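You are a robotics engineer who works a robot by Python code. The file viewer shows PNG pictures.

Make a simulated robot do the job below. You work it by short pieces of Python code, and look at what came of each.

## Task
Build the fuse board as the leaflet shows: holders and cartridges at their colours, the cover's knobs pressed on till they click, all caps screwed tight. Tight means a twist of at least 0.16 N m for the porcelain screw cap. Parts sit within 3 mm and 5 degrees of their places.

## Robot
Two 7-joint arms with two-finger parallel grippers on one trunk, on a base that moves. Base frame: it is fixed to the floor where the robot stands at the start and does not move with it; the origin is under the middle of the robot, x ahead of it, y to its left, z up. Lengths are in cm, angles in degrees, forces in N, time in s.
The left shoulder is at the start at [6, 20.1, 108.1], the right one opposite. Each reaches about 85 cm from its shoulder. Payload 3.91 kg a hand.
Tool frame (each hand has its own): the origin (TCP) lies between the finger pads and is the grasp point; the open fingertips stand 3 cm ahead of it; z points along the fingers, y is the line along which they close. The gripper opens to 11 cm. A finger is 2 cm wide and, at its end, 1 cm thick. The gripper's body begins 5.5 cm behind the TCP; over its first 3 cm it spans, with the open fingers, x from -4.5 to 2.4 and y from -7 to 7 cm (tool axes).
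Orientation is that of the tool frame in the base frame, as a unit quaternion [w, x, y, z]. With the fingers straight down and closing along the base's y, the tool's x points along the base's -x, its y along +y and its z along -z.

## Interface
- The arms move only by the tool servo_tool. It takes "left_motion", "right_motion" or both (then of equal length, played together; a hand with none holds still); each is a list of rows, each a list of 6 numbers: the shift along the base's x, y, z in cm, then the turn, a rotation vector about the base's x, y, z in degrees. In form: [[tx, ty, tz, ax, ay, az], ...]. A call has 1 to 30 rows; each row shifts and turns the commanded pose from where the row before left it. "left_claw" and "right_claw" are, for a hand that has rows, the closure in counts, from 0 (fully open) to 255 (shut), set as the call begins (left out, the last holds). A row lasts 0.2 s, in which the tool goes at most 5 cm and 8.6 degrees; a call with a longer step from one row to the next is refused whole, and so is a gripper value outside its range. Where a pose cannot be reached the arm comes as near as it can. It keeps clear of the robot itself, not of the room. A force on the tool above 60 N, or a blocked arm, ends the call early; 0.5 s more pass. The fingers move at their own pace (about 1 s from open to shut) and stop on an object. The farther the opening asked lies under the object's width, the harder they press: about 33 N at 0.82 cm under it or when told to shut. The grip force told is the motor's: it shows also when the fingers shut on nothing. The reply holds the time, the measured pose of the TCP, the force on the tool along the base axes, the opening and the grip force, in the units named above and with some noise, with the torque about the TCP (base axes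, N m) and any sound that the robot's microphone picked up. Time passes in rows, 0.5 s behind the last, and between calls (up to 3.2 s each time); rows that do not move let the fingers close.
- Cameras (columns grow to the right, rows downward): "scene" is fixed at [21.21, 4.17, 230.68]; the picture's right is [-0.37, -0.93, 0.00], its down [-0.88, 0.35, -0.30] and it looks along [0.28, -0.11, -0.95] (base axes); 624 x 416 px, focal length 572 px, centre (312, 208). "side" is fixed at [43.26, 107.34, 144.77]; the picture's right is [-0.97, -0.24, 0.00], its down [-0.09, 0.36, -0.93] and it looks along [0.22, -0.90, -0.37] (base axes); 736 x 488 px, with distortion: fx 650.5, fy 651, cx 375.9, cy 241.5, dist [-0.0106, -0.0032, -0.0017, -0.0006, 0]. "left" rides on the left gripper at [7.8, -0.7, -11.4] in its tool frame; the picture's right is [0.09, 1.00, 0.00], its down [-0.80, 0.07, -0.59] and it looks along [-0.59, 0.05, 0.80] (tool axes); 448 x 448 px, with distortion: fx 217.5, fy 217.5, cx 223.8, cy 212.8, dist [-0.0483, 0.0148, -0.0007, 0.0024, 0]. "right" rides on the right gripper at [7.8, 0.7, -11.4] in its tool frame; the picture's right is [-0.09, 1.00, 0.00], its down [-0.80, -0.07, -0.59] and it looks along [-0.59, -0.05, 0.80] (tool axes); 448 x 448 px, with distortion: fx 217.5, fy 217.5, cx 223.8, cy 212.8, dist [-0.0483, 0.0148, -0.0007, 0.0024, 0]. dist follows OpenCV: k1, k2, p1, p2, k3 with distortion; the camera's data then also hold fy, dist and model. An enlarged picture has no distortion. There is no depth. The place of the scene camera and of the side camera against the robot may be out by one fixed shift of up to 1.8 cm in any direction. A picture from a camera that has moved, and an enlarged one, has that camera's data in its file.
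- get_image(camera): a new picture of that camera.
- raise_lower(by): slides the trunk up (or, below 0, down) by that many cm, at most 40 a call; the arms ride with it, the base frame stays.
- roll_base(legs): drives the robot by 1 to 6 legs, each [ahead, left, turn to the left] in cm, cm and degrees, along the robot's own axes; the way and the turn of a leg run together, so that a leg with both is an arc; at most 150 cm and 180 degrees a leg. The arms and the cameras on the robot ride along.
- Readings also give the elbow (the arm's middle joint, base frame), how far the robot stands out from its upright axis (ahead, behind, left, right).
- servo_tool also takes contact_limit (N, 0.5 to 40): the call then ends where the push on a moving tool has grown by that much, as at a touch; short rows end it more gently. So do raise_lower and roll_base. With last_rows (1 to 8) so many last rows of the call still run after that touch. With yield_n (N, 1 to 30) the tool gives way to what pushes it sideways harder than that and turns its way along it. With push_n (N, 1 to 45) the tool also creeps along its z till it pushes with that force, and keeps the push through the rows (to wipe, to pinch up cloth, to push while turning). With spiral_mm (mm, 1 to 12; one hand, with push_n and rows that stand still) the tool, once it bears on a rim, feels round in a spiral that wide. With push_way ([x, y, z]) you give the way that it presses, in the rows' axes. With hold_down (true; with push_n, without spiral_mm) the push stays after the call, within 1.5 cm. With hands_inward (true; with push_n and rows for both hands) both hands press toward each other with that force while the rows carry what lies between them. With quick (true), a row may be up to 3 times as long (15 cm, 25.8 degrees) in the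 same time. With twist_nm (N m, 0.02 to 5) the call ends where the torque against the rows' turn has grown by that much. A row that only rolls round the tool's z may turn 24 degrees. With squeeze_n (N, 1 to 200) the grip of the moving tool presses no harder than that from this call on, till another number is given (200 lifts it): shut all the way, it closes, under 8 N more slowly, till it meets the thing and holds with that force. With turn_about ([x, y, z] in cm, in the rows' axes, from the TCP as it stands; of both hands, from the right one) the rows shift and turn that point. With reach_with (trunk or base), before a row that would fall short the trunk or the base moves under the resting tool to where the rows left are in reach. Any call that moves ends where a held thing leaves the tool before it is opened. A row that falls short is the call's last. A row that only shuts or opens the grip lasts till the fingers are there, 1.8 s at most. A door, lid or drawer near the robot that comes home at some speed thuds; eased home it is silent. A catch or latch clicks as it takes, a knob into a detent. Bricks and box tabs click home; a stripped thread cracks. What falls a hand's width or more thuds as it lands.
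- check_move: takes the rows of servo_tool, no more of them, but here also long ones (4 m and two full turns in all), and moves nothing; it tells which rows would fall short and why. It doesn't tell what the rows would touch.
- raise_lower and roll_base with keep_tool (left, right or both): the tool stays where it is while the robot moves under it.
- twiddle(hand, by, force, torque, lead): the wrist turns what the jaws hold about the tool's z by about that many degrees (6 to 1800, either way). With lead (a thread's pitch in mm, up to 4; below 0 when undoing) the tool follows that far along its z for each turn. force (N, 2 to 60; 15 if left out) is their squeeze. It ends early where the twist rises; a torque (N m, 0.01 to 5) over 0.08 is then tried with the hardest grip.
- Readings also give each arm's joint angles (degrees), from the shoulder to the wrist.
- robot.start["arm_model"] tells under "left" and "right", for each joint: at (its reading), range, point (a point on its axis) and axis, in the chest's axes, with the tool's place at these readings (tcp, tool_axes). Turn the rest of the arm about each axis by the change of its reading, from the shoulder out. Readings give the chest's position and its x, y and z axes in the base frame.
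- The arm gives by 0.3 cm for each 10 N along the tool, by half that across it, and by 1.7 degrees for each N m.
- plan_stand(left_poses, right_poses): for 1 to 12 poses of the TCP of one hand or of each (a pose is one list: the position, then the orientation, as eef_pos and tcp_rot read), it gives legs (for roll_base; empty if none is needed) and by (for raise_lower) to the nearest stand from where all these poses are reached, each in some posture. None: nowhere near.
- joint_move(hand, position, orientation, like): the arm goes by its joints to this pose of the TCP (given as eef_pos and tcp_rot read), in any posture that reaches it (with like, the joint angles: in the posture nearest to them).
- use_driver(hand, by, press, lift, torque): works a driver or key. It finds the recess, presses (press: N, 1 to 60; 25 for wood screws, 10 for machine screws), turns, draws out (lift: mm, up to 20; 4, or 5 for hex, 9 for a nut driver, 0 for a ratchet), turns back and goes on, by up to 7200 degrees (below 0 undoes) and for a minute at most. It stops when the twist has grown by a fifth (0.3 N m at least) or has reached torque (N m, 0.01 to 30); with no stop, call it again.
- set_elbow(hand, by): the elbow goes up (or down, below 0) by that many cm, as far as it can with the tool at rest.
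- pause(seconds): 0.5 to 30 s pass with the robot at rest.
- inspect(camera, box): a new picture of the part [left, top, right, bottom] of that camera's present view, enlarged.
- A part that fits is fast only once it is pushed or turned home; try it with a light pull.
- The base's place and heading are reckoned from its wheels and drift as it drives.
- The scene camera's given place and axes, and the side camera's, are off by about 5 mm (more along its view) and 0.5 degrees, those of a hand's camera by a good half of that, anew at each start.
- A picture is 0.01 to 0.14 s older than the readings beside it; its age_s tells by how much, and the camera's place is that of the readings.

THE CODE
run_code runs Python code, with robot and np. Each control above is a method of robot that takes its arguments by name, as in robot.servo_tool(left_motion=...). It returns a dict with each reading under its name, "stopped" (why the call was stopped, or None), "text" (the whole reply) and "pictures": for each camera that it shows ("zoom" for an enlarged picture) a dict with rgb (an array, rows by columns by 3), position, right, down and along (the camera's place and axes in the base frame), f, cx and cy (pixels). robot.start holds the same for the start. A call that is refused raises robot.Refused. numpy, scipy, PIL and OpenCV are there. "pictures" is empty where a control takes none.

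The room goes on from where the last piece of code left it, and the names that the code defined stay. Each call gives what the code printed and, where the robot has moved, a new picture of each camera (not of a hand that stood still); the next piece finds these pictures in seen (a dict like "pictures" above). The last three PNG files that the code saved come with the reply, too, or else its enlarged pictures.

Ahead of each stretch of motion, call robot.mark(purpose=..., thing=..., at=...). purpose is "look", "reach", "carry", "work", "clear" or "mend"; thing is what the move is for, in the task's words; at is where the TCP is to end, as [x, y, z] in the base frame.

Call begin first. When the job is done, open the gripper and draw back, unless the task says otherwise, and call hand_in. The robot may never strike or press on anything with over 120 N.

Request:
begin()

```text
The code runs in /workdir/runs/start0.
t: 0.0
left_eef_pos: [38.33, 22.88, 113.31]
left_tcp_rot: [0.0, -0.001, 1.0, 0.001]
left_wrist_force: [0.1, 0.5, -0.3]
left_torque: [-0.05, 0.0, 0.02]
left_grip_width: 11.0
left_grasp_force: 0.1
left_joint angles: [-12.5, 4.6, -1.5, 101.3, -19.9, 78.7, 15.7]
left_elbow: [8.78, 30.97, 139.71]
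right_eef_pos: [36.19, -44.09, 112.36]
right_tcp_rot: [-0.001, 0.0, 1.0, 0.0]
right_wrist_force: [-0.2, 0.7, -0.5]
right_torque: [-0.01, 0.02, -0.01]
right_grip_width: 11.0
right_grasp_force: 0.0
right_joint angles: [21.7, 3.5, -3.5, 90.6, -18.3, 77.7, -22.5]
right_elbow: [7.85, -32.34, 139.62]
trunk travel left (down, up): [-52.5, 6.5]
robot x, y, heading: [-0.01, -0.13, -0.2]
stands out: [42.9, 28.7, 37.9, 51.2]
chest position: [0.05, 0.06, 108.06]
chest axes: [[1.0, 0.0, -0.0012], [0.0, 1.0, 0.0004], [0.0012, -0.0004, 1.0]]
at 0 s; pictures: scene, right, left, side
```

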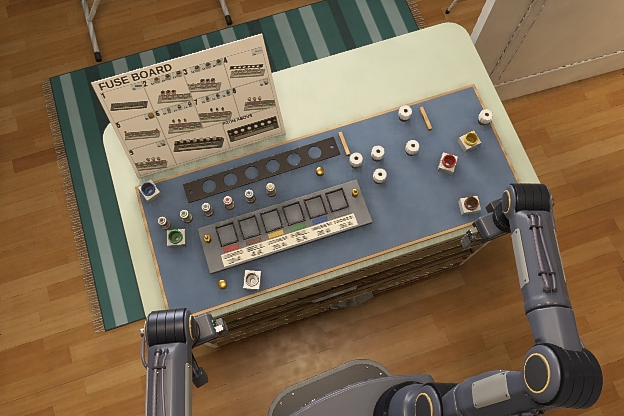

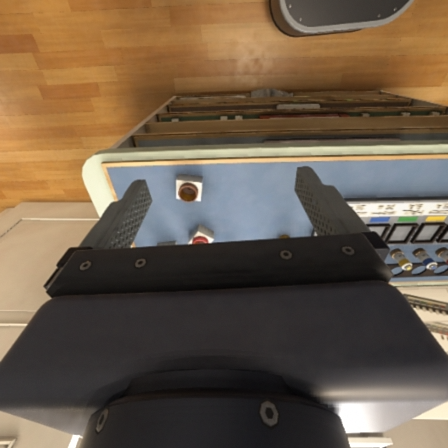

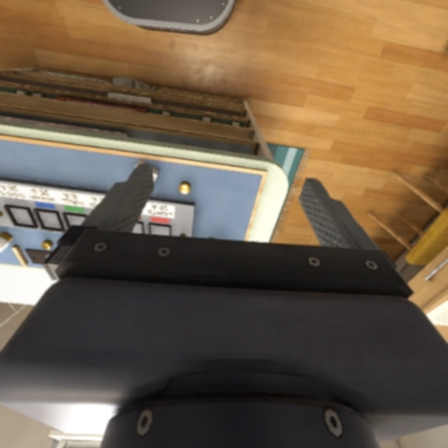

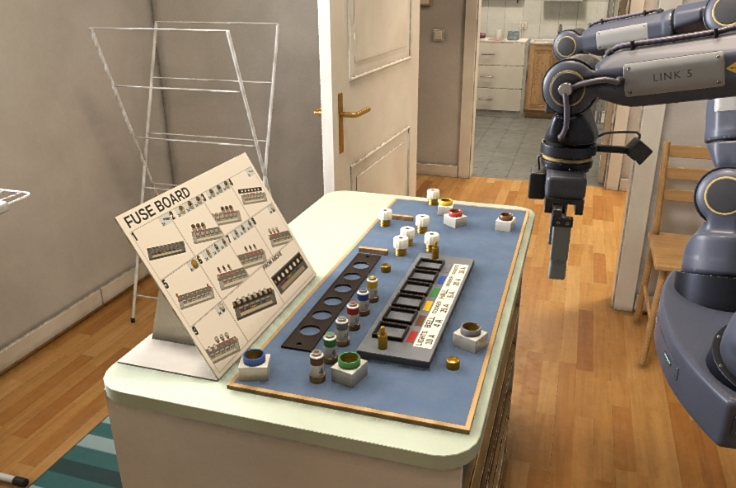

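```python
from PIL import Image
import cv2, json
def sv(p,name,k=None):
    im=Image.fromarray(p['rgb'].astype(np.uint8))
    if k: im=im.resize((int(im.width*k),int(im.height*k)),Image.LANCZOS)
    im.save(name)
print(robot.start.keys())
for k,v in robot.start['pictures'].items():
    print(k,{a:(b if a!='rgb' else b.shape) for a,b in v.items()})
print(robot.start['arm_model'])
r=robot.inspect(camera='scene',box=[85,25,295,185]); z=r['pictures']['zoom']; sv(z,'a.png'); print({a:(b if a!='rgb' else b.shape) for a,b in z.items()})
r=robot.inspect(camera='side',box=[105,140,325,390]); z=r['pictures']['zoom']; sv(z,'b.png'); print({a:(b if a!='rgb' else b.shape) for a,b in z.items()})
```

```text
dict_keys(['stopped', 'text', 't', 'left_eef_pos', 'left_tcp_rot', 'left_wrist_force', 'left_torque', 'left_grip_width', 'left_grasp_force', 'left_joint angles', 'left_elbow', 'right_eef_pos', 'right_tcp_rot', 'right_wrist_force', 'right_torque', 'right_grip_width', 'right_grasp_force', 'right_joint angles', 'right_elbow', 'trunk travel left (down, up)', 'robot x, y, heading', 'stands out', 'chest position', 'chest axes', 'pictures', 'arm_model'])
scene {'position': array([ 21.21,   4.17, 230.68]), 'right': array([-0.3723, -0.9281,  0.    ]), 'down': array([-0.8842,  0.3546, -0.3041]), 'along': array([ 0.2822, -0.1132, -0.9526]), 'f': 571.5, 'cx': 312.0, 'cy': 208.0, 'age_s': 0.029, 'rgb': (416, 624, 3)}
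right {'position': array([ 28.47, -43.37, 123.56]), 'right': array([ 8.680e-02,  9.962e-01, -7.000e-04]), 'down': array([ 0.8016, -0.0694,  0.5939]), 'along': array([ 0.5916, -0.0521, -0.8045]), 'f': 217.5, 'cx': 223.8, 'cy': 212.8, 'fy': 217.5, 'dist': array([-0.0483,  0.0148, -0.0007,  0.0024,  0.    ]), 'model': 'radial', 'age_s': 0.019, 'rgb': (448, 448, 3)}
left {'position': array([ 30.36,  22.02, 124.67]), 'right': array([-8.660e-02,  9.962e-01,  2.000e-04]), 'down': array([0.8011, 0.0695, 0.5946]), 'along': array([ 0.5923,  0.0516, -0.804 ]), 'f': 217.5, 'cx': 223.8, 'cy': 212.8, 'fy': 217.5, 'dist': array([-0.0483,  0.0148, -0.0007,  0.0024,  0.    ]), 'model': 'radial', 'age_s': 0.04, 'rgb': (448, 448, 3)}
side {'position': array([ 43.26, 107.34, 144.77]), 'right': array([-0.9714, -0.2376,  0.    ]), 'down': array([-0.0884,  0.3612, -0.9283]), 'along': array([ 0.2206, -0.9017, -0.3719]), 'f': 650.5, 'cx': 375.9, 'cy': 241.5, 'fy': 651.0, 'dist': array([-0.0106, -0.0032, -0.0017, -0.0006,  0.    ]), 'model': 'radial', 'age_s': 0.03, 'rgb': (488, 736, 3)}
{'left': {'at': [-12.48, 4.64, -1.51, 101.25, -19.94, 78.71, 15.68], 'range': [[-129.0, 129.0], [-84.0, 118.0], [-147.0, 147.0], [2.0, 152.0], [-164.0, 164.0], [-115.0, 115.0], [-172.0, 172.0]], 'point': [[5.89, 14.66, -15.09], [5.87, 20.18, 0.02], [6.66, 23.48, 9.58], [8.5, 31.19, 31.87], [17.93, 28.54, 29.94], [37.97, 22.91, 25.84], [37.99, 22.9, 18.84]], 'axis': [[-0.0011, 0.3432, 0.9393], [0.2165, 0.9171, -0.3349], [-0.0778, -0.3257, -0.9423], [0.1908, 0.9228, -0.3347], [-0.9446, 0.2654, 0.1934], [0.2705, 0.9627, -0.0002], [-0.0023, 0.0008, 1.0]], 'slides': [False, False, False, False, False, False, False], 'tcp': [38.02, 22.89, 5.34], 'tool_axes': [[-1.0, 0.0001, -0.0023], [0.0001, 1.0, -0.0008], [0.0023, -0.0008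, -1.0]]}, 'right': {'at': [21.73, 3.54, -3.48, 90.62, -18.3, 77.66, -22.53], 'range': [[-129.0, 129.0], [-84.0, 118.0], [-147.0, 147.0], [2.0, 152.0], [-164.0, 164.0], [-115.0, 115.0], [-172.0, 172.0]], 'point': [[5.89, -14.59, -15.08], [5.87, -20.1, 0.04], [6.44, -23.79, 9.47], [7.78, -32.38, 31.47], [16.79, -36.12, 29.35], [35.94, -44.07, 24.84], [35.95, -44.07, 17.84]], 'axis': [[0.0011, 0.3426, -0.9395], [0.3699, 0.8727, 0.3186], [0.0563, -0.3634, 0.9299], [0.4254, 0.8514, 0.3069], [0.9026, -0.3744, -0.2125], [0.3832, 0.9237, 0.0001], [0.0012, -0.0004, -1.0]], 'slides': [False, False, False, False, False, False, False], 'tcp': [35.96, -44.07, 4.34], 'tool_axes': [[-1.0, 0.0, -0.0012], [0.0, 1.0, -0.0004], [0.0012, -0.0004, -1.0]]}}
{'position': array([ 21.21,   4.17, 230.68]), 'right': array([-0.3723, -0.9281,  0.    ]), 'down': array([-0.8842,  0.3546, -0.3041]), 'along': array([ 0.2822, -0.1132, -0.9526]), 'f': 1485.8, 'cx': 629.2, 'cy': 475.8, 'age_s': 0.029, 'rgb': (416, 624, 3)}
{'position': array([ 43.26, 107.34, 144.77]), 'right': array([-0.9714, -0.2376,  0.    ]), 'down': array([-0.0884,  0.3612, -0.9283]), 'along': array([ 0.2206, -0.9017, -0.3719]), 'f': 1263.2, 'cx': 681.0, 'cy': 196.8, 'age_s': 0.03, 'rgb': (486, 736, 3)}
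at 0 s; pictures: a.png, b.png
```

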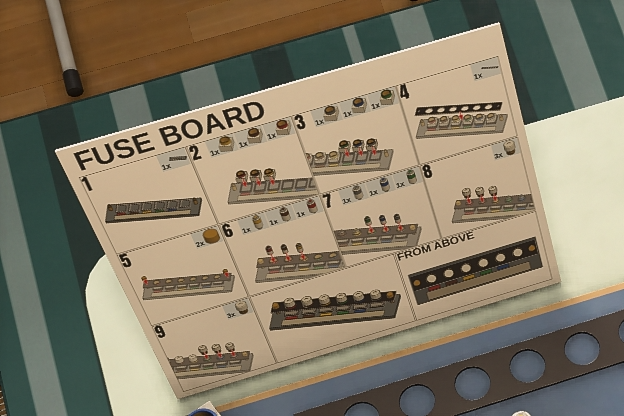

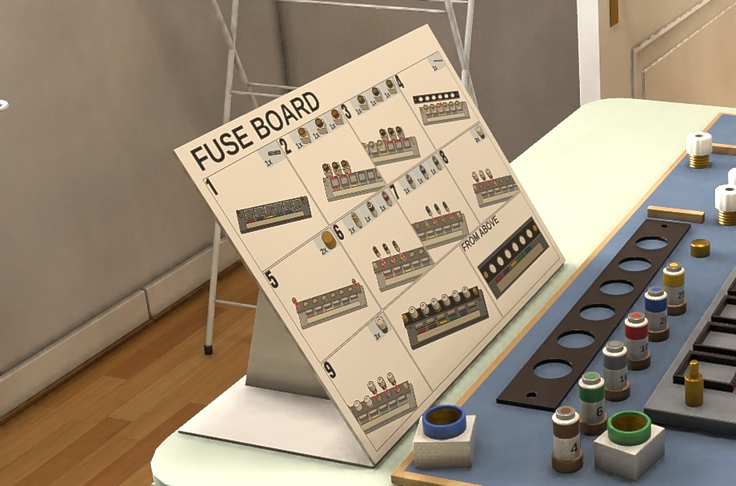

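```python
def zoom(cam,box,name=None,k=None):
    r=robot.inspect(camera=cam,box=box); z=r['pictures']['zoom']
    if name: sv(z,name,k)
    return z
zoom('scene',[120,55,220,122],'a.png',1.6)
zoom('scene',[185,35,285,102],'b.png',1.6)
zoom('scene',[185,85,285,152],'c.png',1.6)
```

```text
at 0 s; pictures: a.png, b.png, c.png
```

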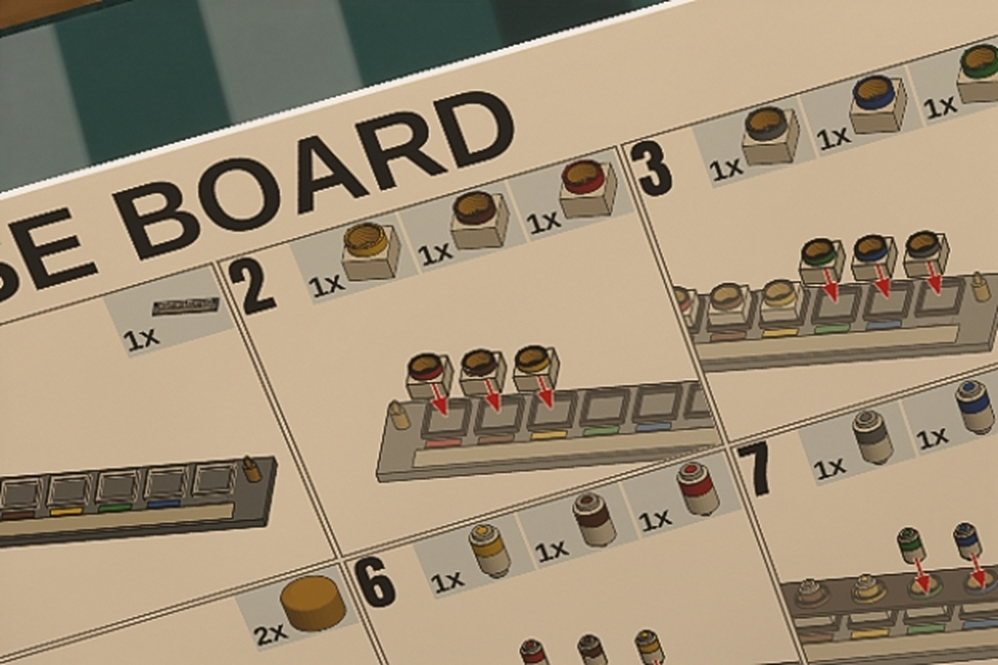

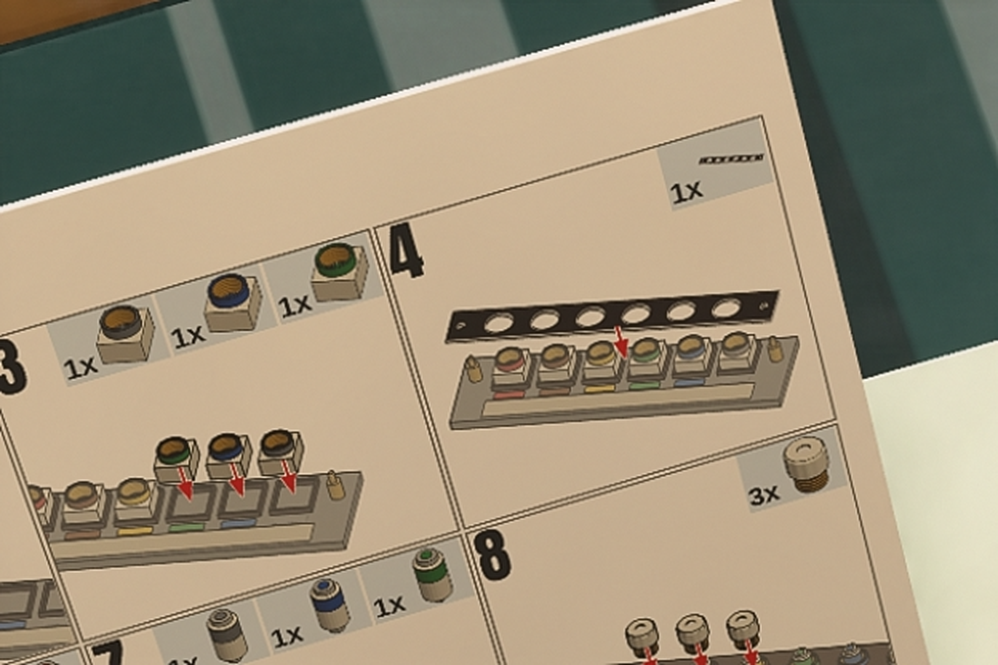

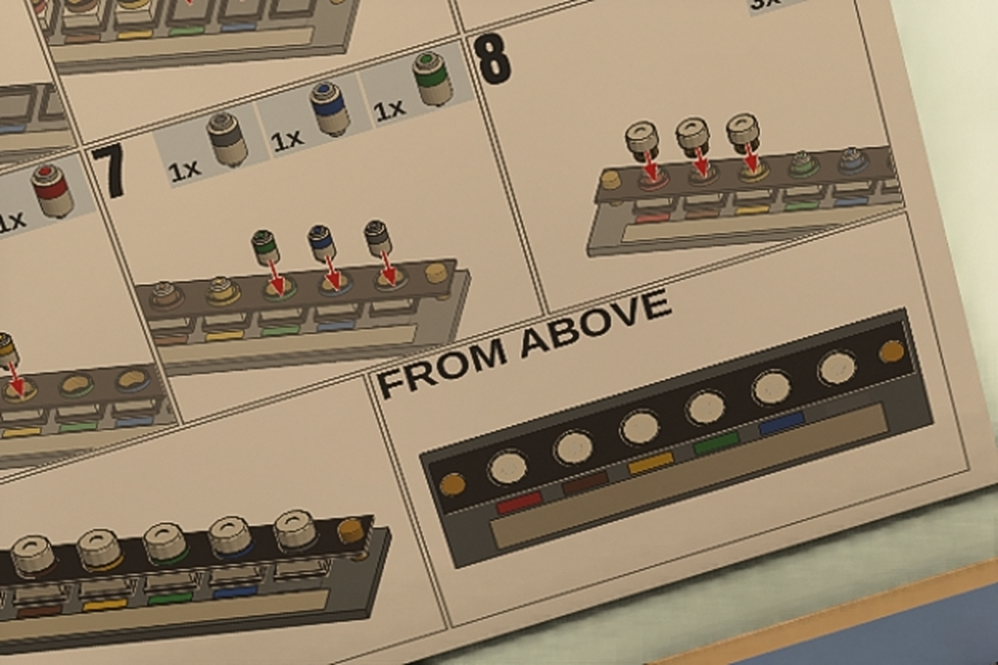

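```python
zoom('scene',[130,170,310,290],'a.png',1.6)
zoom('scene',[260,120,400,255],'b.png',1.6)
zoom('scene',[340,90,520,220],'c.png',1.6)
```

```text
at 0 s; pictures: a.png, b.png, c.png
```

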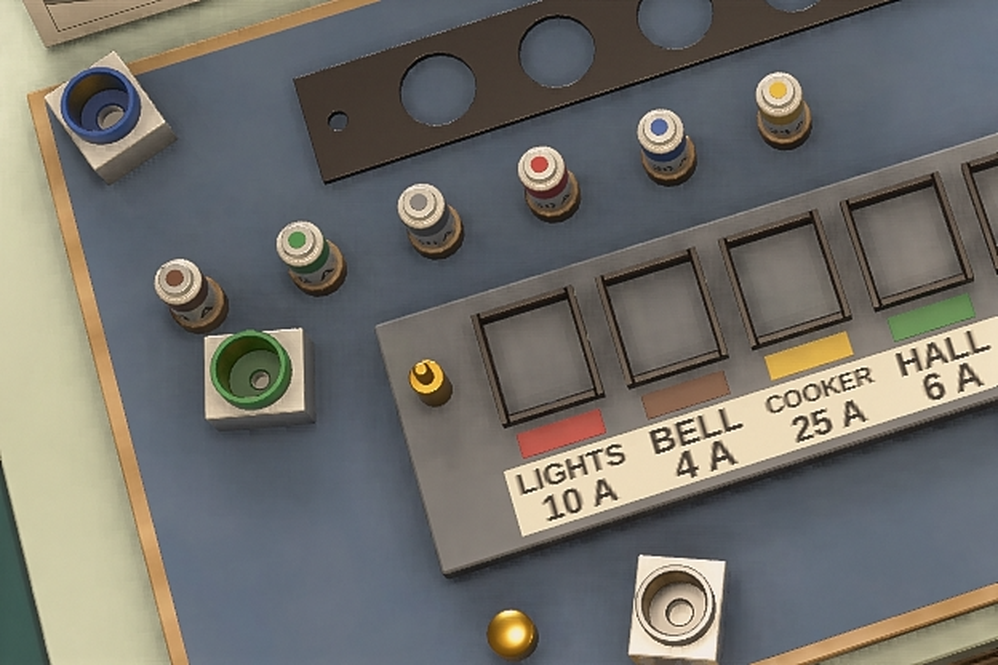

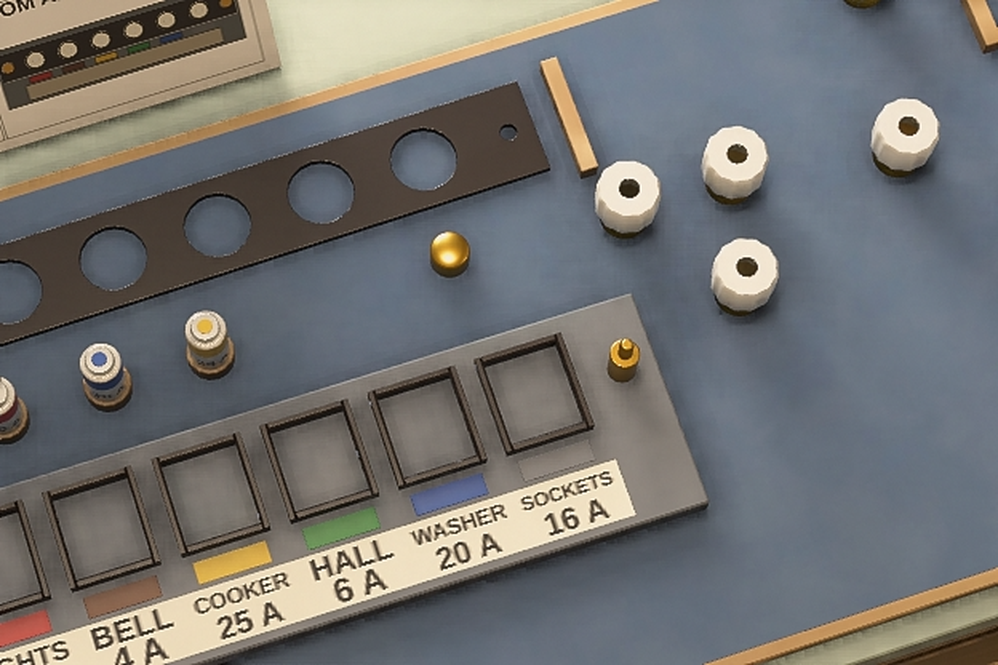

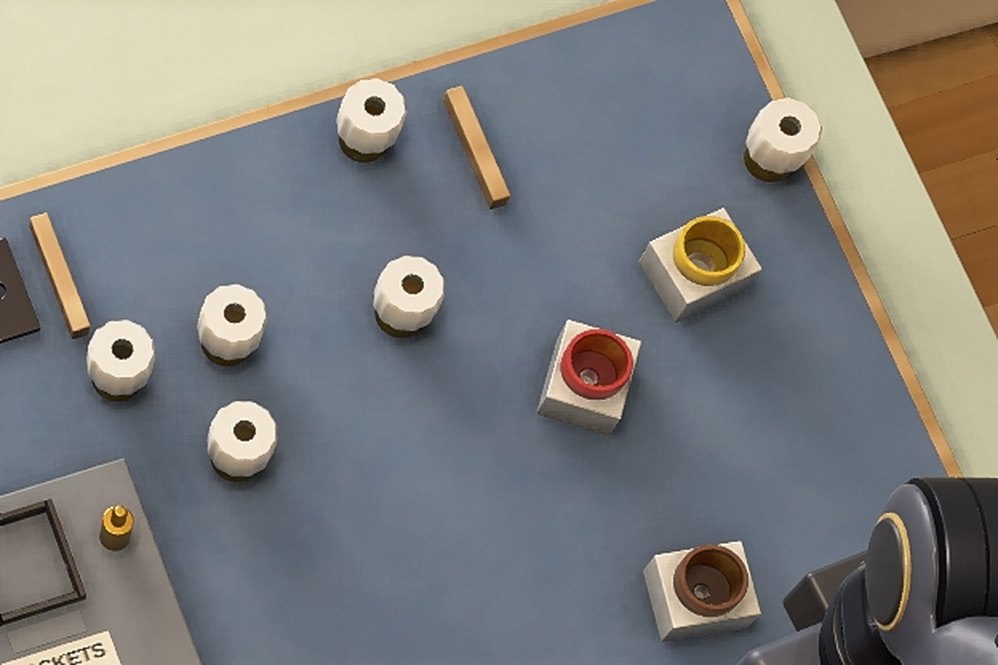

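```python
zoom('side',[230,290,400,402],'a.png',1.6)
zoom('side',[350,260,520,385],'b.png',1.6)
zoom('side',[355,180,525,292],'c.png',1.6)
```

```text
at 0 s; pictures: a.png, b.png, c.png
```

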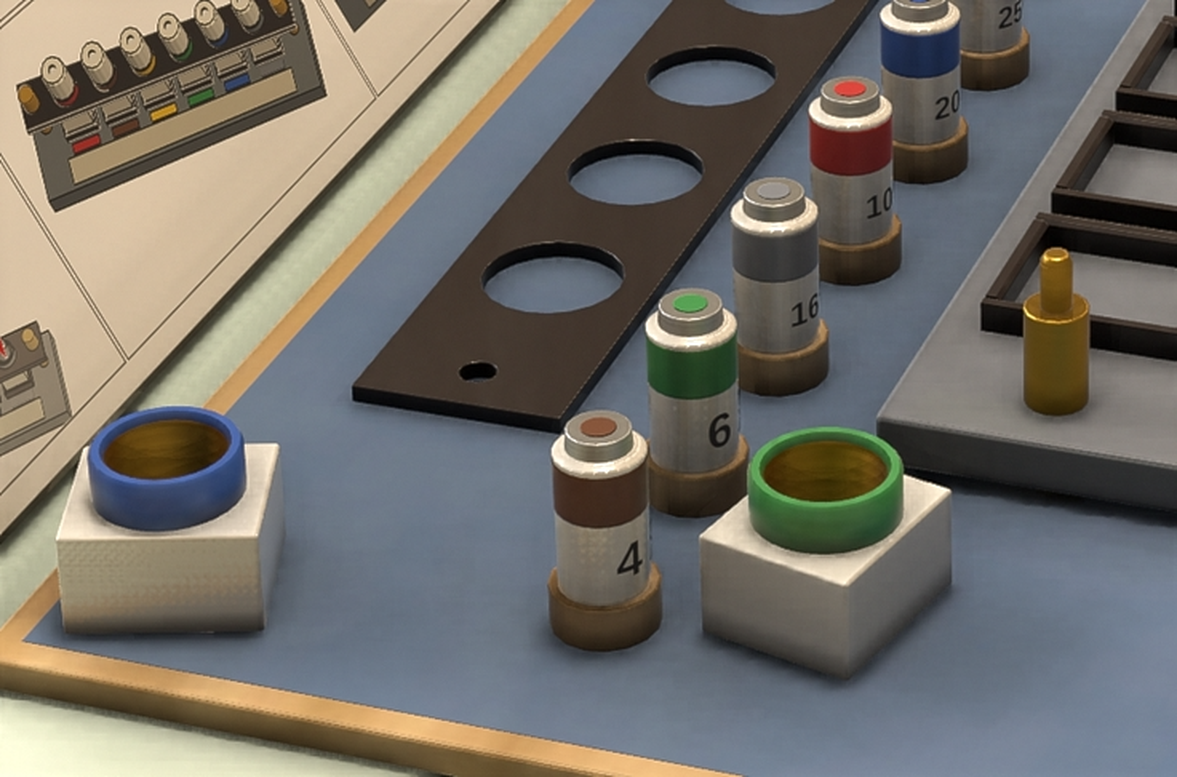

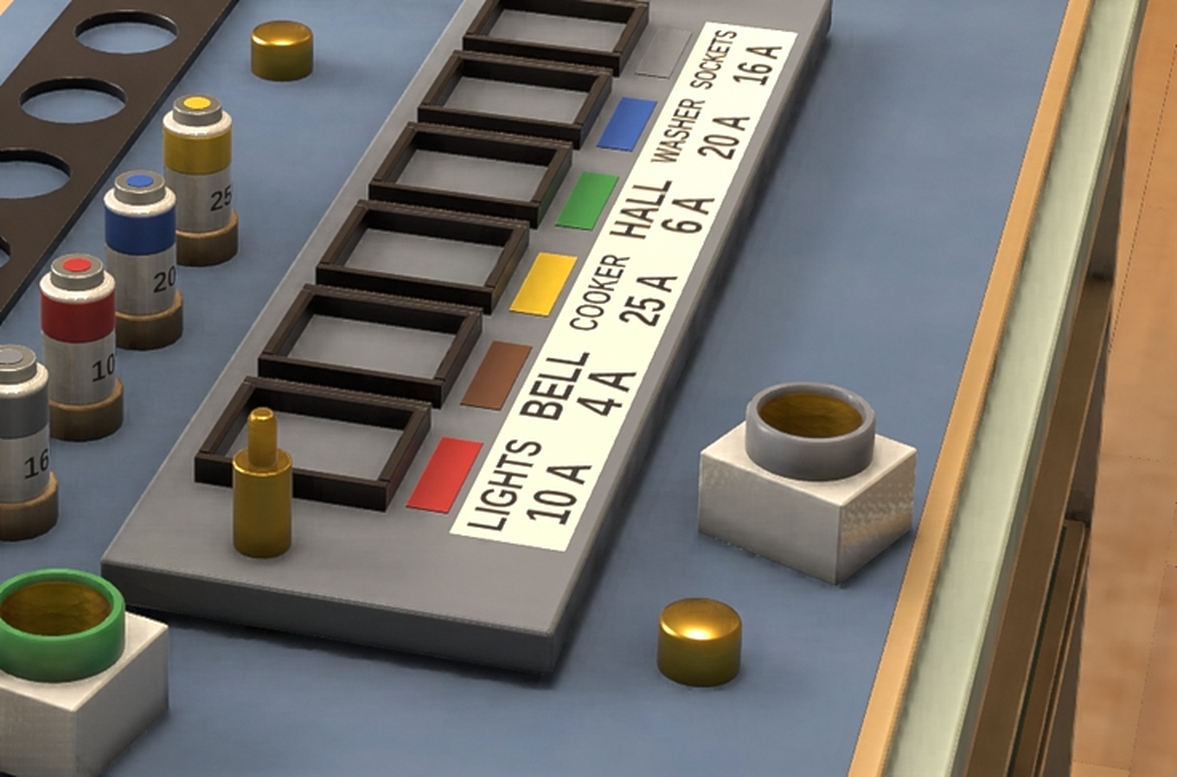

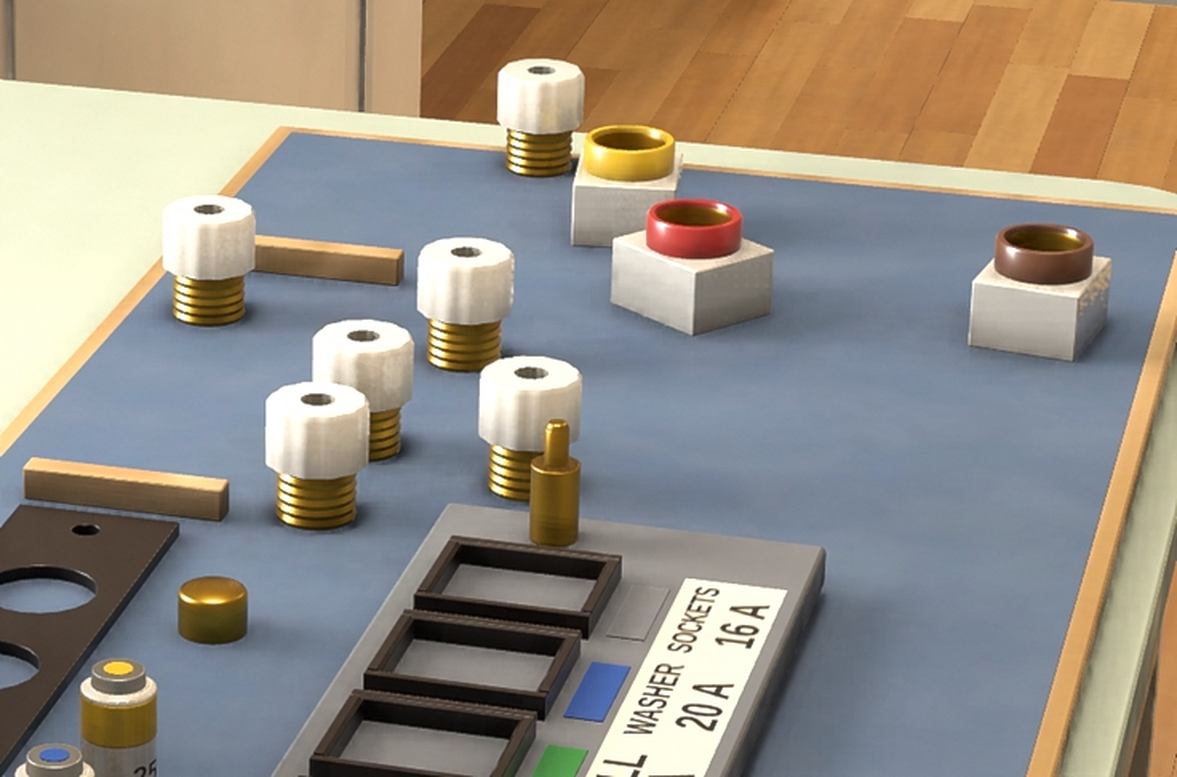

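```python
def cam_of(p): return {k:(np.array(v,dtype=float) if k in('position','right','down','along','dist') else v) for k,v in p.items() if k!='rgb'}
def proj(c,P):
    P=np.atleast_2d(np.array(P,float))-c['position']
    x=P@c['right']/(P@c['along']); y=P@c['down']/(P@c['along'])
    if 'dist' in c and c['dist'] is not None:
        k1,k2,p1,p2,k3=c['dist']; r2=x*x+y*y; q=1+k1*r2+k2*r2*r2+k3*r2**3
        x,y=x*q+2*p1*x*y+p2*(r2+2*x*x), y*q+p1*(r2+2*y*y)+2*p2*x*y
    return np.stack([c['f']*x+c['cx'],c.get('fy',c['f'])*y+c['cy']],-1)
def ray(c,uv):
    x=(uv[0]-c['cx'])/c['f']; y=(uv[1]-c['cy'])/c.get('fy',c['f'])
    if 'dist' in c and c['dist'] is not None:
        k1,k2,p1,p2,k3=c['dist']; x0,y0=x,y
        for _ in range(20):
            r2=x*x+y*y; q=1+k1*r2+k2*r2*r2+k3*r2**3
            x,y=(x0-2*p1*x*y-p2*(r2+2*x*x))/q,(y0-p1*(r2+2*y*y)-2*p2*x*y)/q
    d=x*c['right']+y*c['down']+c['along']; return d/np.linalg.norm(d)
def onz(c,uv,z):
    d=ray(c,uv); return c['position']+d*(z-c['position'][2])/d[2]
def tri(obs):
    A=np.zeros((3,3));b=np.zeros(3)
    for c,uv in obs:
        d=ray(c,uv);M=np.eye(3)-np.outer(d,d);A+=M;b+=M@c['position']
    P=np.linalg.solve(A,b)
    return P,[np.linalg.norm(np.cross(P-c['position'],ray(c,uv))) for c,uv in obs]
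def mosaic(cam,box,K=6,rep=1):
    base=robot.start['pictures'][cam]; H,W=base['rgb'].shape[:2]
    w,h=W/K,H/K
    f=base['f']*K
    # virtual pinhole
    cx=(base['cx']-box[0])*K; cy=(base['cy']-box[1])*K
    OW,OH=int((box[2]-box[0])*K),int((box[3]-box[1])*K)
    acc=np.zeros((OH,OW,3));wt=np.zeros((OH,OW))
    nx=int(np.ceil((box[2]-box[0])/(w*0.85)));ny=int(np.ceil((box[3]-box[1])/(h*0.85)))
    xs=np.linspace(box[0],box[2]-w,nx) if nx>1 else [box[0]]; ys=np.linspace(box[1],box[3]-h,ny) if ny>1 else [box[1]]
    for x in xs:
        for y in ys:
          for _ in range(rep):
            z=robot.inspect(camera=cam,box=[int(x),int(y),int(x)+int(w),int(y)+int(h)])['pictures']['zoom']
            s=f/z['f']
            M=np.array([[s,0,cx-s*z['cx']],[0,s,cy-s*z['cy']]])
            hh,ww=z['rgb'].shape[:2]
            m=np.minimum.outer(np.minimum(np.arange(hh),np.arange(hh)[::-1]),np.minimum(np.arange(ww),np.arange(ww)[::-1])).clip(0,20).astype(np.float32)+1e-3
            # pixel centres at +0.5
            M2=M.copy(); M2[:,2]+=0.5*s-0.5
            mm=cv2.warpAffine(m,M2,(OW,OH))
            acc+=cv2.warpAffine(z['rgb'].astype(np.float32),M2,(OW,OH),flags=cv2.INTER_CUBIC,borderMode=cv2.BORDER_REPLICATE)*mm[...,None]; wt+=mm
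    c=cam_of(z); c.update(f=f,cx=cx,cy=cy); c.pop('dist',None); c.pop('fy',None)
    return (acc/np.maximum(wt,1e-6)[...,None]).clip(0,255).astype(np.uint8),c
z=zoom('scene',[100,100,204,169]); print(cam_of(z), z['rgb'].shape)
z=zoom('scene',[260,173,364,243]); print(cam_of(z), z['rgb'].shape)
z=zoom('side',[300,200,422,281]); print(cam_of(z), z['rgb'].shape)
t0=robot.get_image(camera='scene'); print(t0['text'])
```

```text
{'position': array([ 21.21,   4.17, 230.68]), 'right': array([-0.3723, -0.9281,  0.    ]), 'down': array([-0.8842,  0.3546, -0.3041]), 'along': array([ 0.2822, -0.1132, -0.9526]), 'f': 3428.9, 'cx': 1272.0, 'cy': 649.0, 'age_s': 0.029} (416, 624, 3)
{'position': array([ 21.21,   4.17, 230.68]), 'right': array([-0.3723, -0.9281,  0.    ]), 'down': array([-0.8842,  0.3546, -0.3041]), 'along': array([ 0.2822, -0.1132, -0.9526]), 'f': 3396.2, 'cx': 312.0, 'cy': 208.0, 'age_s': 0.029} (416, 624, 3)
{'position': array([ 43.26, 107.34, 144.77]), 'right': array([-0.9714, -0.2376,  0.    ]), 'down': array([-0.0884,  0.3612, -0.9283]), 'along': array([ 0.2206, -0.9017, -0.3719]), 'f': 3910.8, 'cx': 457.5, 'cy': 249.0, 'age_s': 0.03} (486, 736, 3)
taken
at 0 s; pictures: 013_zoom.png, 014_zoom.png, 015_zoom.png
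```

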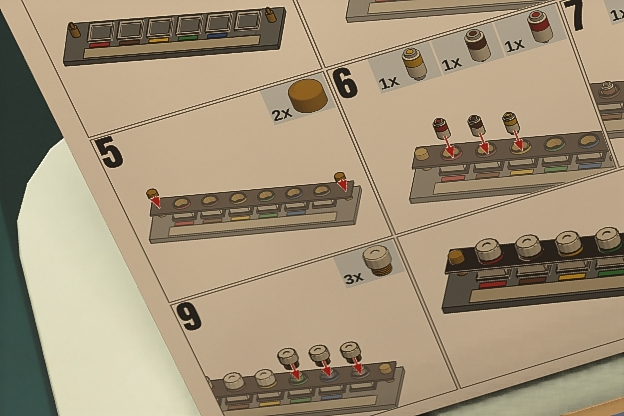

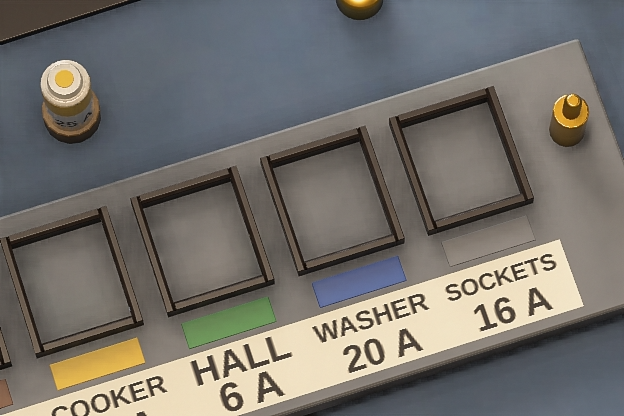

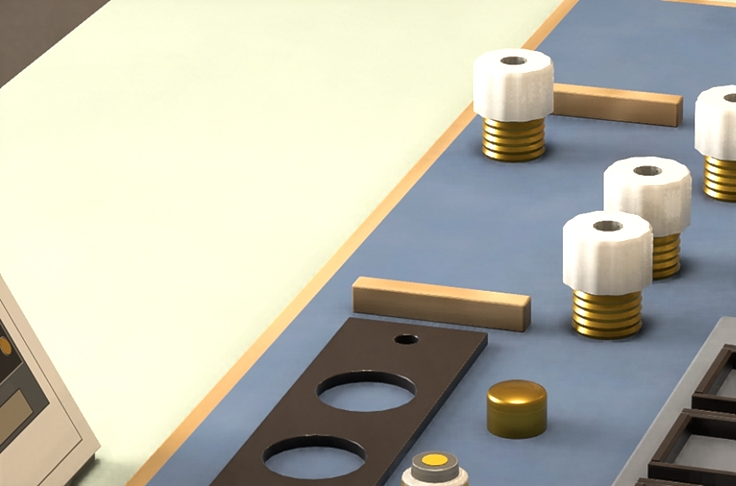

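```python
SC,cS=mosaic('scene',[130,80,510,320])
SD,cD=mosaic('side',[220,175,545,440])
np.save('SC.npy',SC);np.save('SD.npy',SD)
print(SC.shape,SD.shape,cS,cD)
from PIL import ImageDraw
def crop(img,box,name,k=1,grid=50,pts=None,lines=None):
    x0,y0,x1,y1=[int(v) for v in box]
    im=Image.fromarray(img).crop((x0,y0,x1,y1)).resize((int((x1-x0)*k),int((y1-y0)*k)),Image.BICUBIC)
    d=ImageDraw.Draw(im)
    if grid:
        for x in range((x0//grid+1)*grid,x1,grid):
            d.line([((x-x0)*k,0),((x-x0)*k,8)],fill=(255,255,0)); d.text(((x-x0)*k+2,8),str(x),fill=(255,255,0))
        for y in range((y0//grid+1)*grid,y1,grid):
            d.line([(0,(y-y0)*k),(8,(y-y0)*k)],fill=(255,255,0)); d.text((10,(y-y0)*k-5),str(y),fill=(255,255,0))
    if pts is not None:
        for p in pts:
            x,y=(p[0]-x0)*k,(p[1]-y0)*k; d.line([(x-4,y),(x+4,y)],fill=(255,0,255)); d.line([(x,y-4),(x,y+4)],fill=(255,0,255))
    if lines is not None:
        for L in lines:
            d.line([((p[0]-x0)*k,(p[1]-y0)*k) for p in L],fill=(0,255,255))
    if name: im.save(name)
    return im
crop(SC,[0,500,1100,1400],'a.png',1,100)
crop(SD,[0,600,1700,1400],'b.png',0.8,100)
```

```text
(1440, 2280, 3) (1590, 1950, 3) {'position': array([ 21.21,   4.17, 230.68]), 'right': array([-0.3723, -0.9281,  0.    ]), 'down': array([-0.8842,  0.3546, -0.3041]), 'along': array([ 0.2822, -0.1132, -0.9526]), 'f': 3429.0, 'cx': 1092.0, 'cy': 768.0, 'age_s': 0.029} {'position': array([ 43.26, 107.34, 144.77]), 'right': array([-0.9714, -0.2376,  0.    ]), 'down': array([-0.0884,  0.3612, -0.9283]), 'along': array([ 0.2206, -0.9017, -0.3719]), 'f': 3903.0, 'cx': 935.3999999999999, 'cy': 399.0, 'age_s': 0.03}
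at 0 s; pictures: a.png, b.png
```

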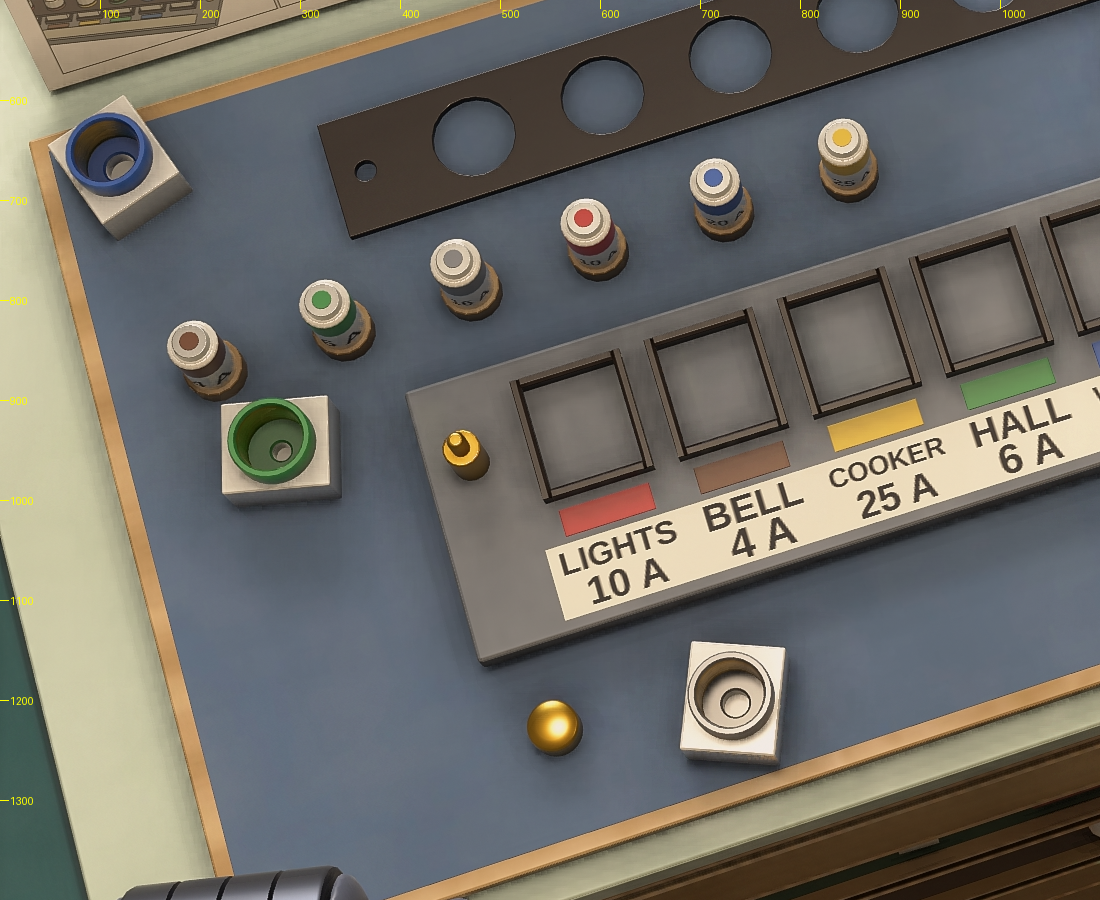

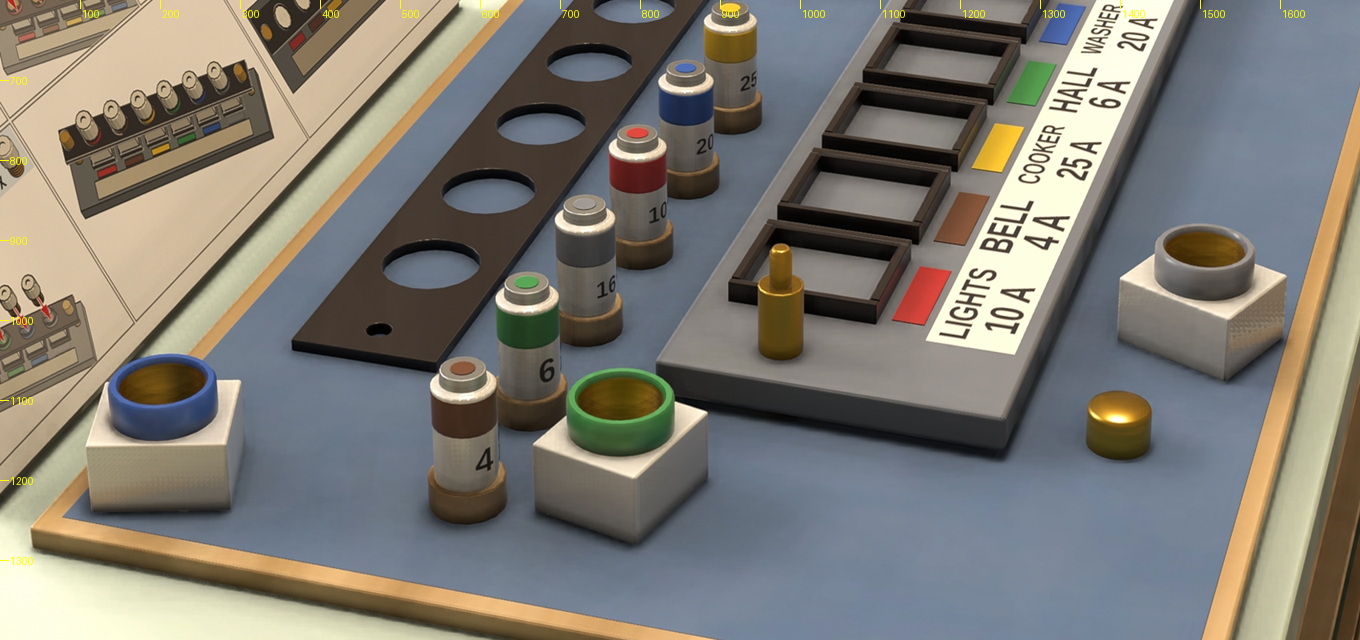

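```python
def sd(x,y): return (x/0.8,600+y/0.8)
def sc(x,y): return (x,500+y)
C0={
'cbrown':(sc(188.5,341),sd(462.5,368.5)),
'cgreen':(sc(321,300),sd(526.5,282)),
'cgrey':(sc(453,259),sd(585,203)),
'cred':(sc(583.5,218),sd(637.5,132.5)),
'cblue':(sc(713,177.5),sd(685.5,68)),
'cyel':(sc(842,137.5),sd(730,9)),
'pinL':(sc(456,438),sd(780,247)),
'lab0':(sc(545.5,550),sd(926,340)),
'lab1':(sc(565.5,619.5),sd(1015,354)),
'covh':(sc(366,171),sd(378.5,329)),
'covc0':(sc(318,126),sd(293,342)),
'covc1':(sc(351.5,236.5),sd(436,362)),
'b0':(sc(407,393),sd(657,360)),
'b1':(sc(480,659),sd(1006,420)),
'hb':(sc(108.5,153),sd(163,379)),
'hg':(sc(271,437),sd(620.5,394)),
'hgrey':(sc(731,692),sd(1204.5,246)),
}
for k,(a,b) in C0.items():
    P,e=tri([(cS,a),(cD,b)]); print(k,P.round(2),np.round(e,2))
crop(SC,[1000,0,2280,950],'a.png',1,100)
crop(SD,[700,0,1900,720],'b.png',1,100)
```

```text
cbrown [73.44 24.32 91.2 ] [0.32 0.32]
cgreen [73.08 18.55 91.23] [0.32 0.32]
cgrey [72.71 12.75 91.27] [0.31 0.31]
cred [72.39  6.97 91.25] [0.32 0.32]
cblue [72.06  1.2  91.22] [0.32 0.32]
cyel [71.72 -4.6  91.18] [0.32 0.32]
pinL [65.   15.13 91.8 ] [0.32 0.32]
lab0 [60.13 13.49 87.85] [0.34 0.34]
lab1 [56.96 13.7  87.86] [0.35 0.35]
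covh [79.81 15.31 86.56] [0.31 0.31]
covc0 [82.64 16.63 86.42] [0.37 0.37]
covc1 [77.12 16.87 86.51] [0.34 0.34]
b0 [68.99 16.77 87.7 ] [0.32 0.32]
b1 [56.68 17.62 87.67] [0.41 0.41]
hb [83.53 25.21 89.82] [0.24 0.24]
hg [68.6  22.55 89.86] [0.29 0.29]
hgrey [51.04  8.21 89.91] [0.31 0.31]
at 0 s; pictures: a.png, b.png
```

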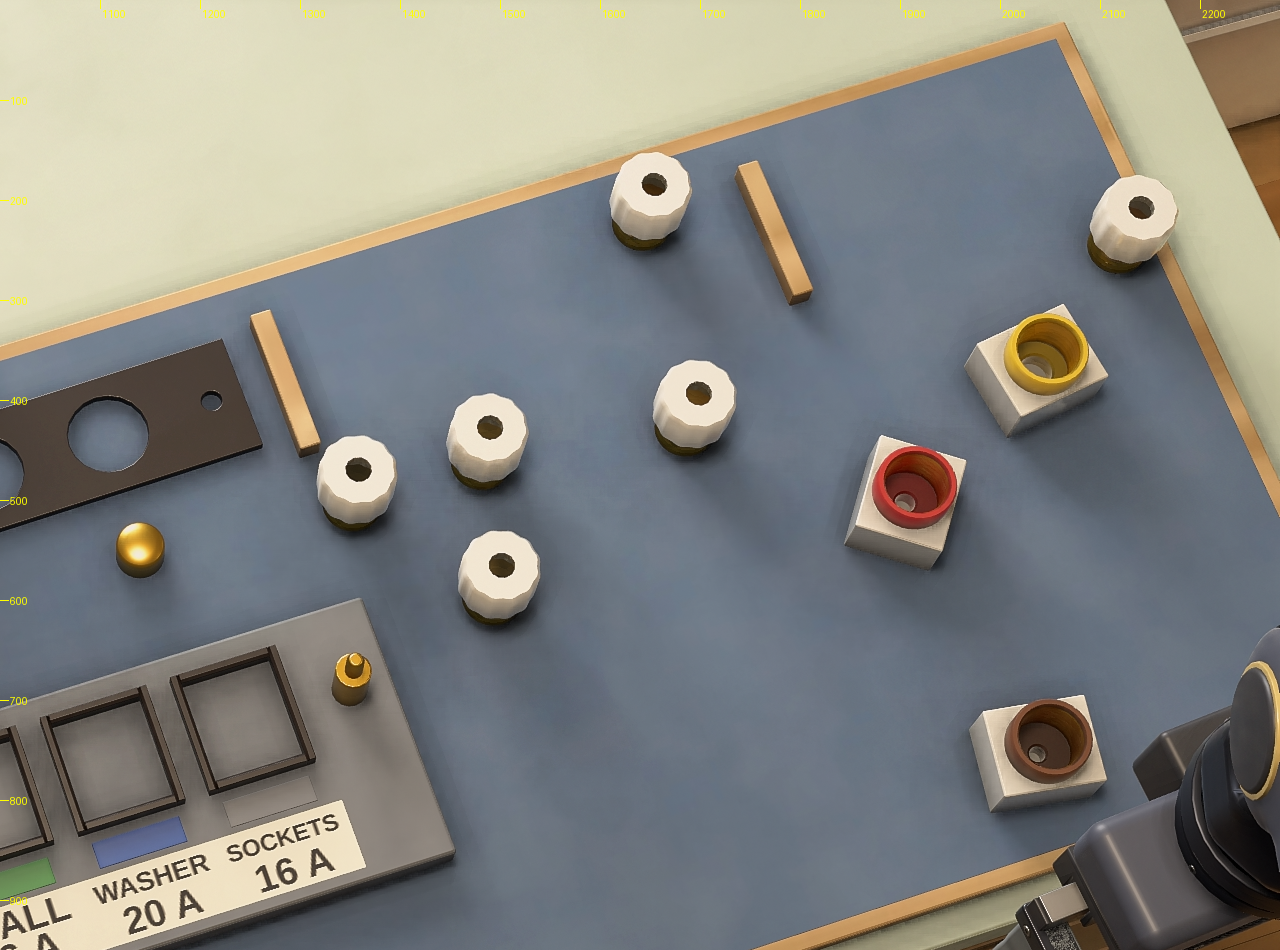

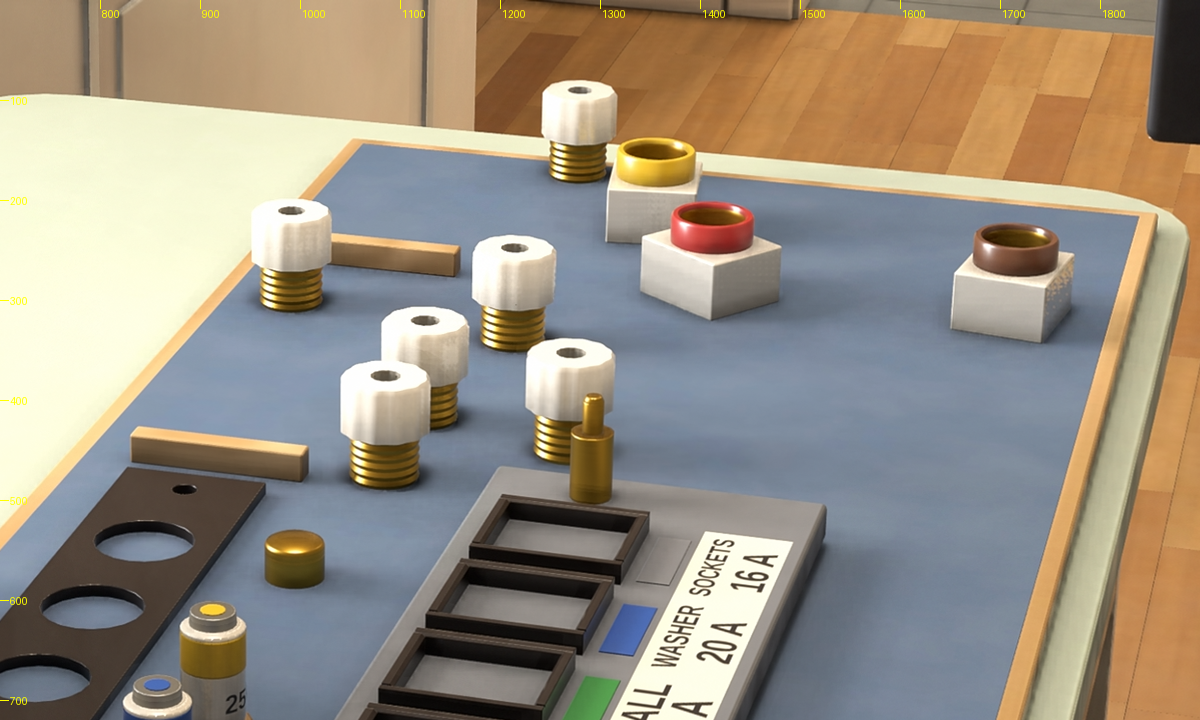

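```python
def sd2(x,y): return (x+700,y)
def sc2(x,y): return (x+1000,y)
C0.update({
'cap1':(sc2(358,469),sd2(385,375.5)),
'cap2':(sc2(490,427),sd2(425,320.5)),
'cap3':(sc2(501.5,565.5),sd2(571,353)),
'cap4':(sc2(699,393),sd2(514.5,247.5)),
'cap5':(sc2(654,184),sd2(291.5,210.5)),
'cap6':(sc2(1141,207),sd2(579.5,90)),
'hy':(sc2(1049.5,350),sd2(656.5,149)),
'hr':(sc2(917,483),sd2(712.5,214)),
'hbr':(sc2(1051,736.5),sd2(1016.5,236.5)),
'pinR':(sc2(355.5,659),sd2(594,396)),
'covh2':(sc2(211.5,400.5),sd2(184.5,489.5)),
'covc2':(sc2(222,339.5),sd2(128,467.5)),
'covc3':(sc2(262.5,445),sd2(265.5,483)),
'b2':(sc2(360,598.5),sd2(498.5,466.5)),
'b3':(sc2(454.5,851),sd2(825,504.5)),
'lab2':(sc2(343,800),sd2(705,532)),
'lab3':(sc2(366,867),sd2(793,541.5)),
'tray2':(sc2(1064,22),sd2(355,139)),
})
for k,(a,b) in C0.items():
    P,e=tri([(cS,a),(cD,b)]); print(k,P.round(2),np.round(e,2))
zl=zoom('left',[0,130,230,300],'a.png',2.4)
zr=zoom('right',[290,150,448,310],'b.png',2)
zr2=zoom('right',[90,140,250,260],'c.png',2)
print(cam_of(zl),zl['rgb'].shape)
```

```text
cbrown [73.44 24.32 91.2 ] [0.32 0.32]
cgreen [73.08 18.55 91.23] [0.32 0.32]
cgrey [72.71 12.75 91.27] [0.31 0.31]
cred [72.39  6.97 91.25] [0.32 0.32]
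cblue [72.06  1.2  91.22] [0.32 0.32]
cyel [71.72 -4.6  91.18] [0.32 0.32]
pinL [65.   15.13 91.8 ] [0.32 0.32]
lab0 [60.13 13.49 87.85] [0.34 0.34]
lab1 [56.96 13.7  87.86] [0.35 0.35]
covh [79.81 15.31 86.56] [0.31 0.31]
covc0 [82.64 16.63 86.42] [0.37 0.37]
covc1 [77.12 16.87 86.51] [0.34 0.34]
b0 [68.99 16.77 87.7 ] [0.32 0.32]
b1 [56.68 17.62 87.67] [0.41 0.41]
hb [83.53 25.21 89.82] [0.24 0.24]
hg [68.6  22.55 89.86] [0.29 0.29]
hgrey [51.04  8.21 89.91] [0.31 0.31]
cap1 [ 70.94 -28.58  90.33] [0.32 0.32]
cap2 [ 70.62 -34.81  90.32] [0.32 0.32]
cap3 [ 64.42 -32.6   90.33] [0.31 0.31]
cap4 [ 68.66 -44.09  90.33] [0.32 0.32]
cap5 [ 78.77 -46.57  90.32] [0.34 0.34]
cap6 [ 69.52 -66.56  90.31] [0.33 0.33]
hy [ 64.88 -59.68  89.94] [0.29 0.29]
hr [ 61.29 -51.34  89.95] [0.29 0.29]
hbr [ 48.48 -51.51  89.94] [0.31 0.31]
pinR [ 62.35 -24.65  91.83] [0.33 0.33]
covh2 [ 77.85 -24.59  86.57] [0.34 0.34]
covc2 [ 80.51 -26.2   86.55] [0.34 0.34]
covc3 [ 74.98 -25.89  86.58] [0.32 0.32]
b2 [ 66.15 -26.81  87.75] [0.29 0.29]
b3 [ 53.84 -25.98  87.8 ] [0.32 0.32]
lab2 [ 57.79 -22.41  87.81] [0.3 0.3]
lab3 [ 54.59 -22.12  87.9 ] [0.31 0.31]
tray2 [ 80.99 -69.78  86.04] [0.4 0.4]
{'position': array([ 30.36,  22.02, 124.67]), 'right': array([-8.660e-02,  9.962e-01,  2.000e-04]), 'down': array([0.8011, 0.0695, 0.5946]), 'along': array([ 0.5923,  0.0516, -0.804 ]), 'f': 404.2, 'cx': 436.4, 'cy': 219.1, 'age_s': 0.04} (448, 448, 3)
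at 0 s; pictures: a.png, b.png, c.png
```

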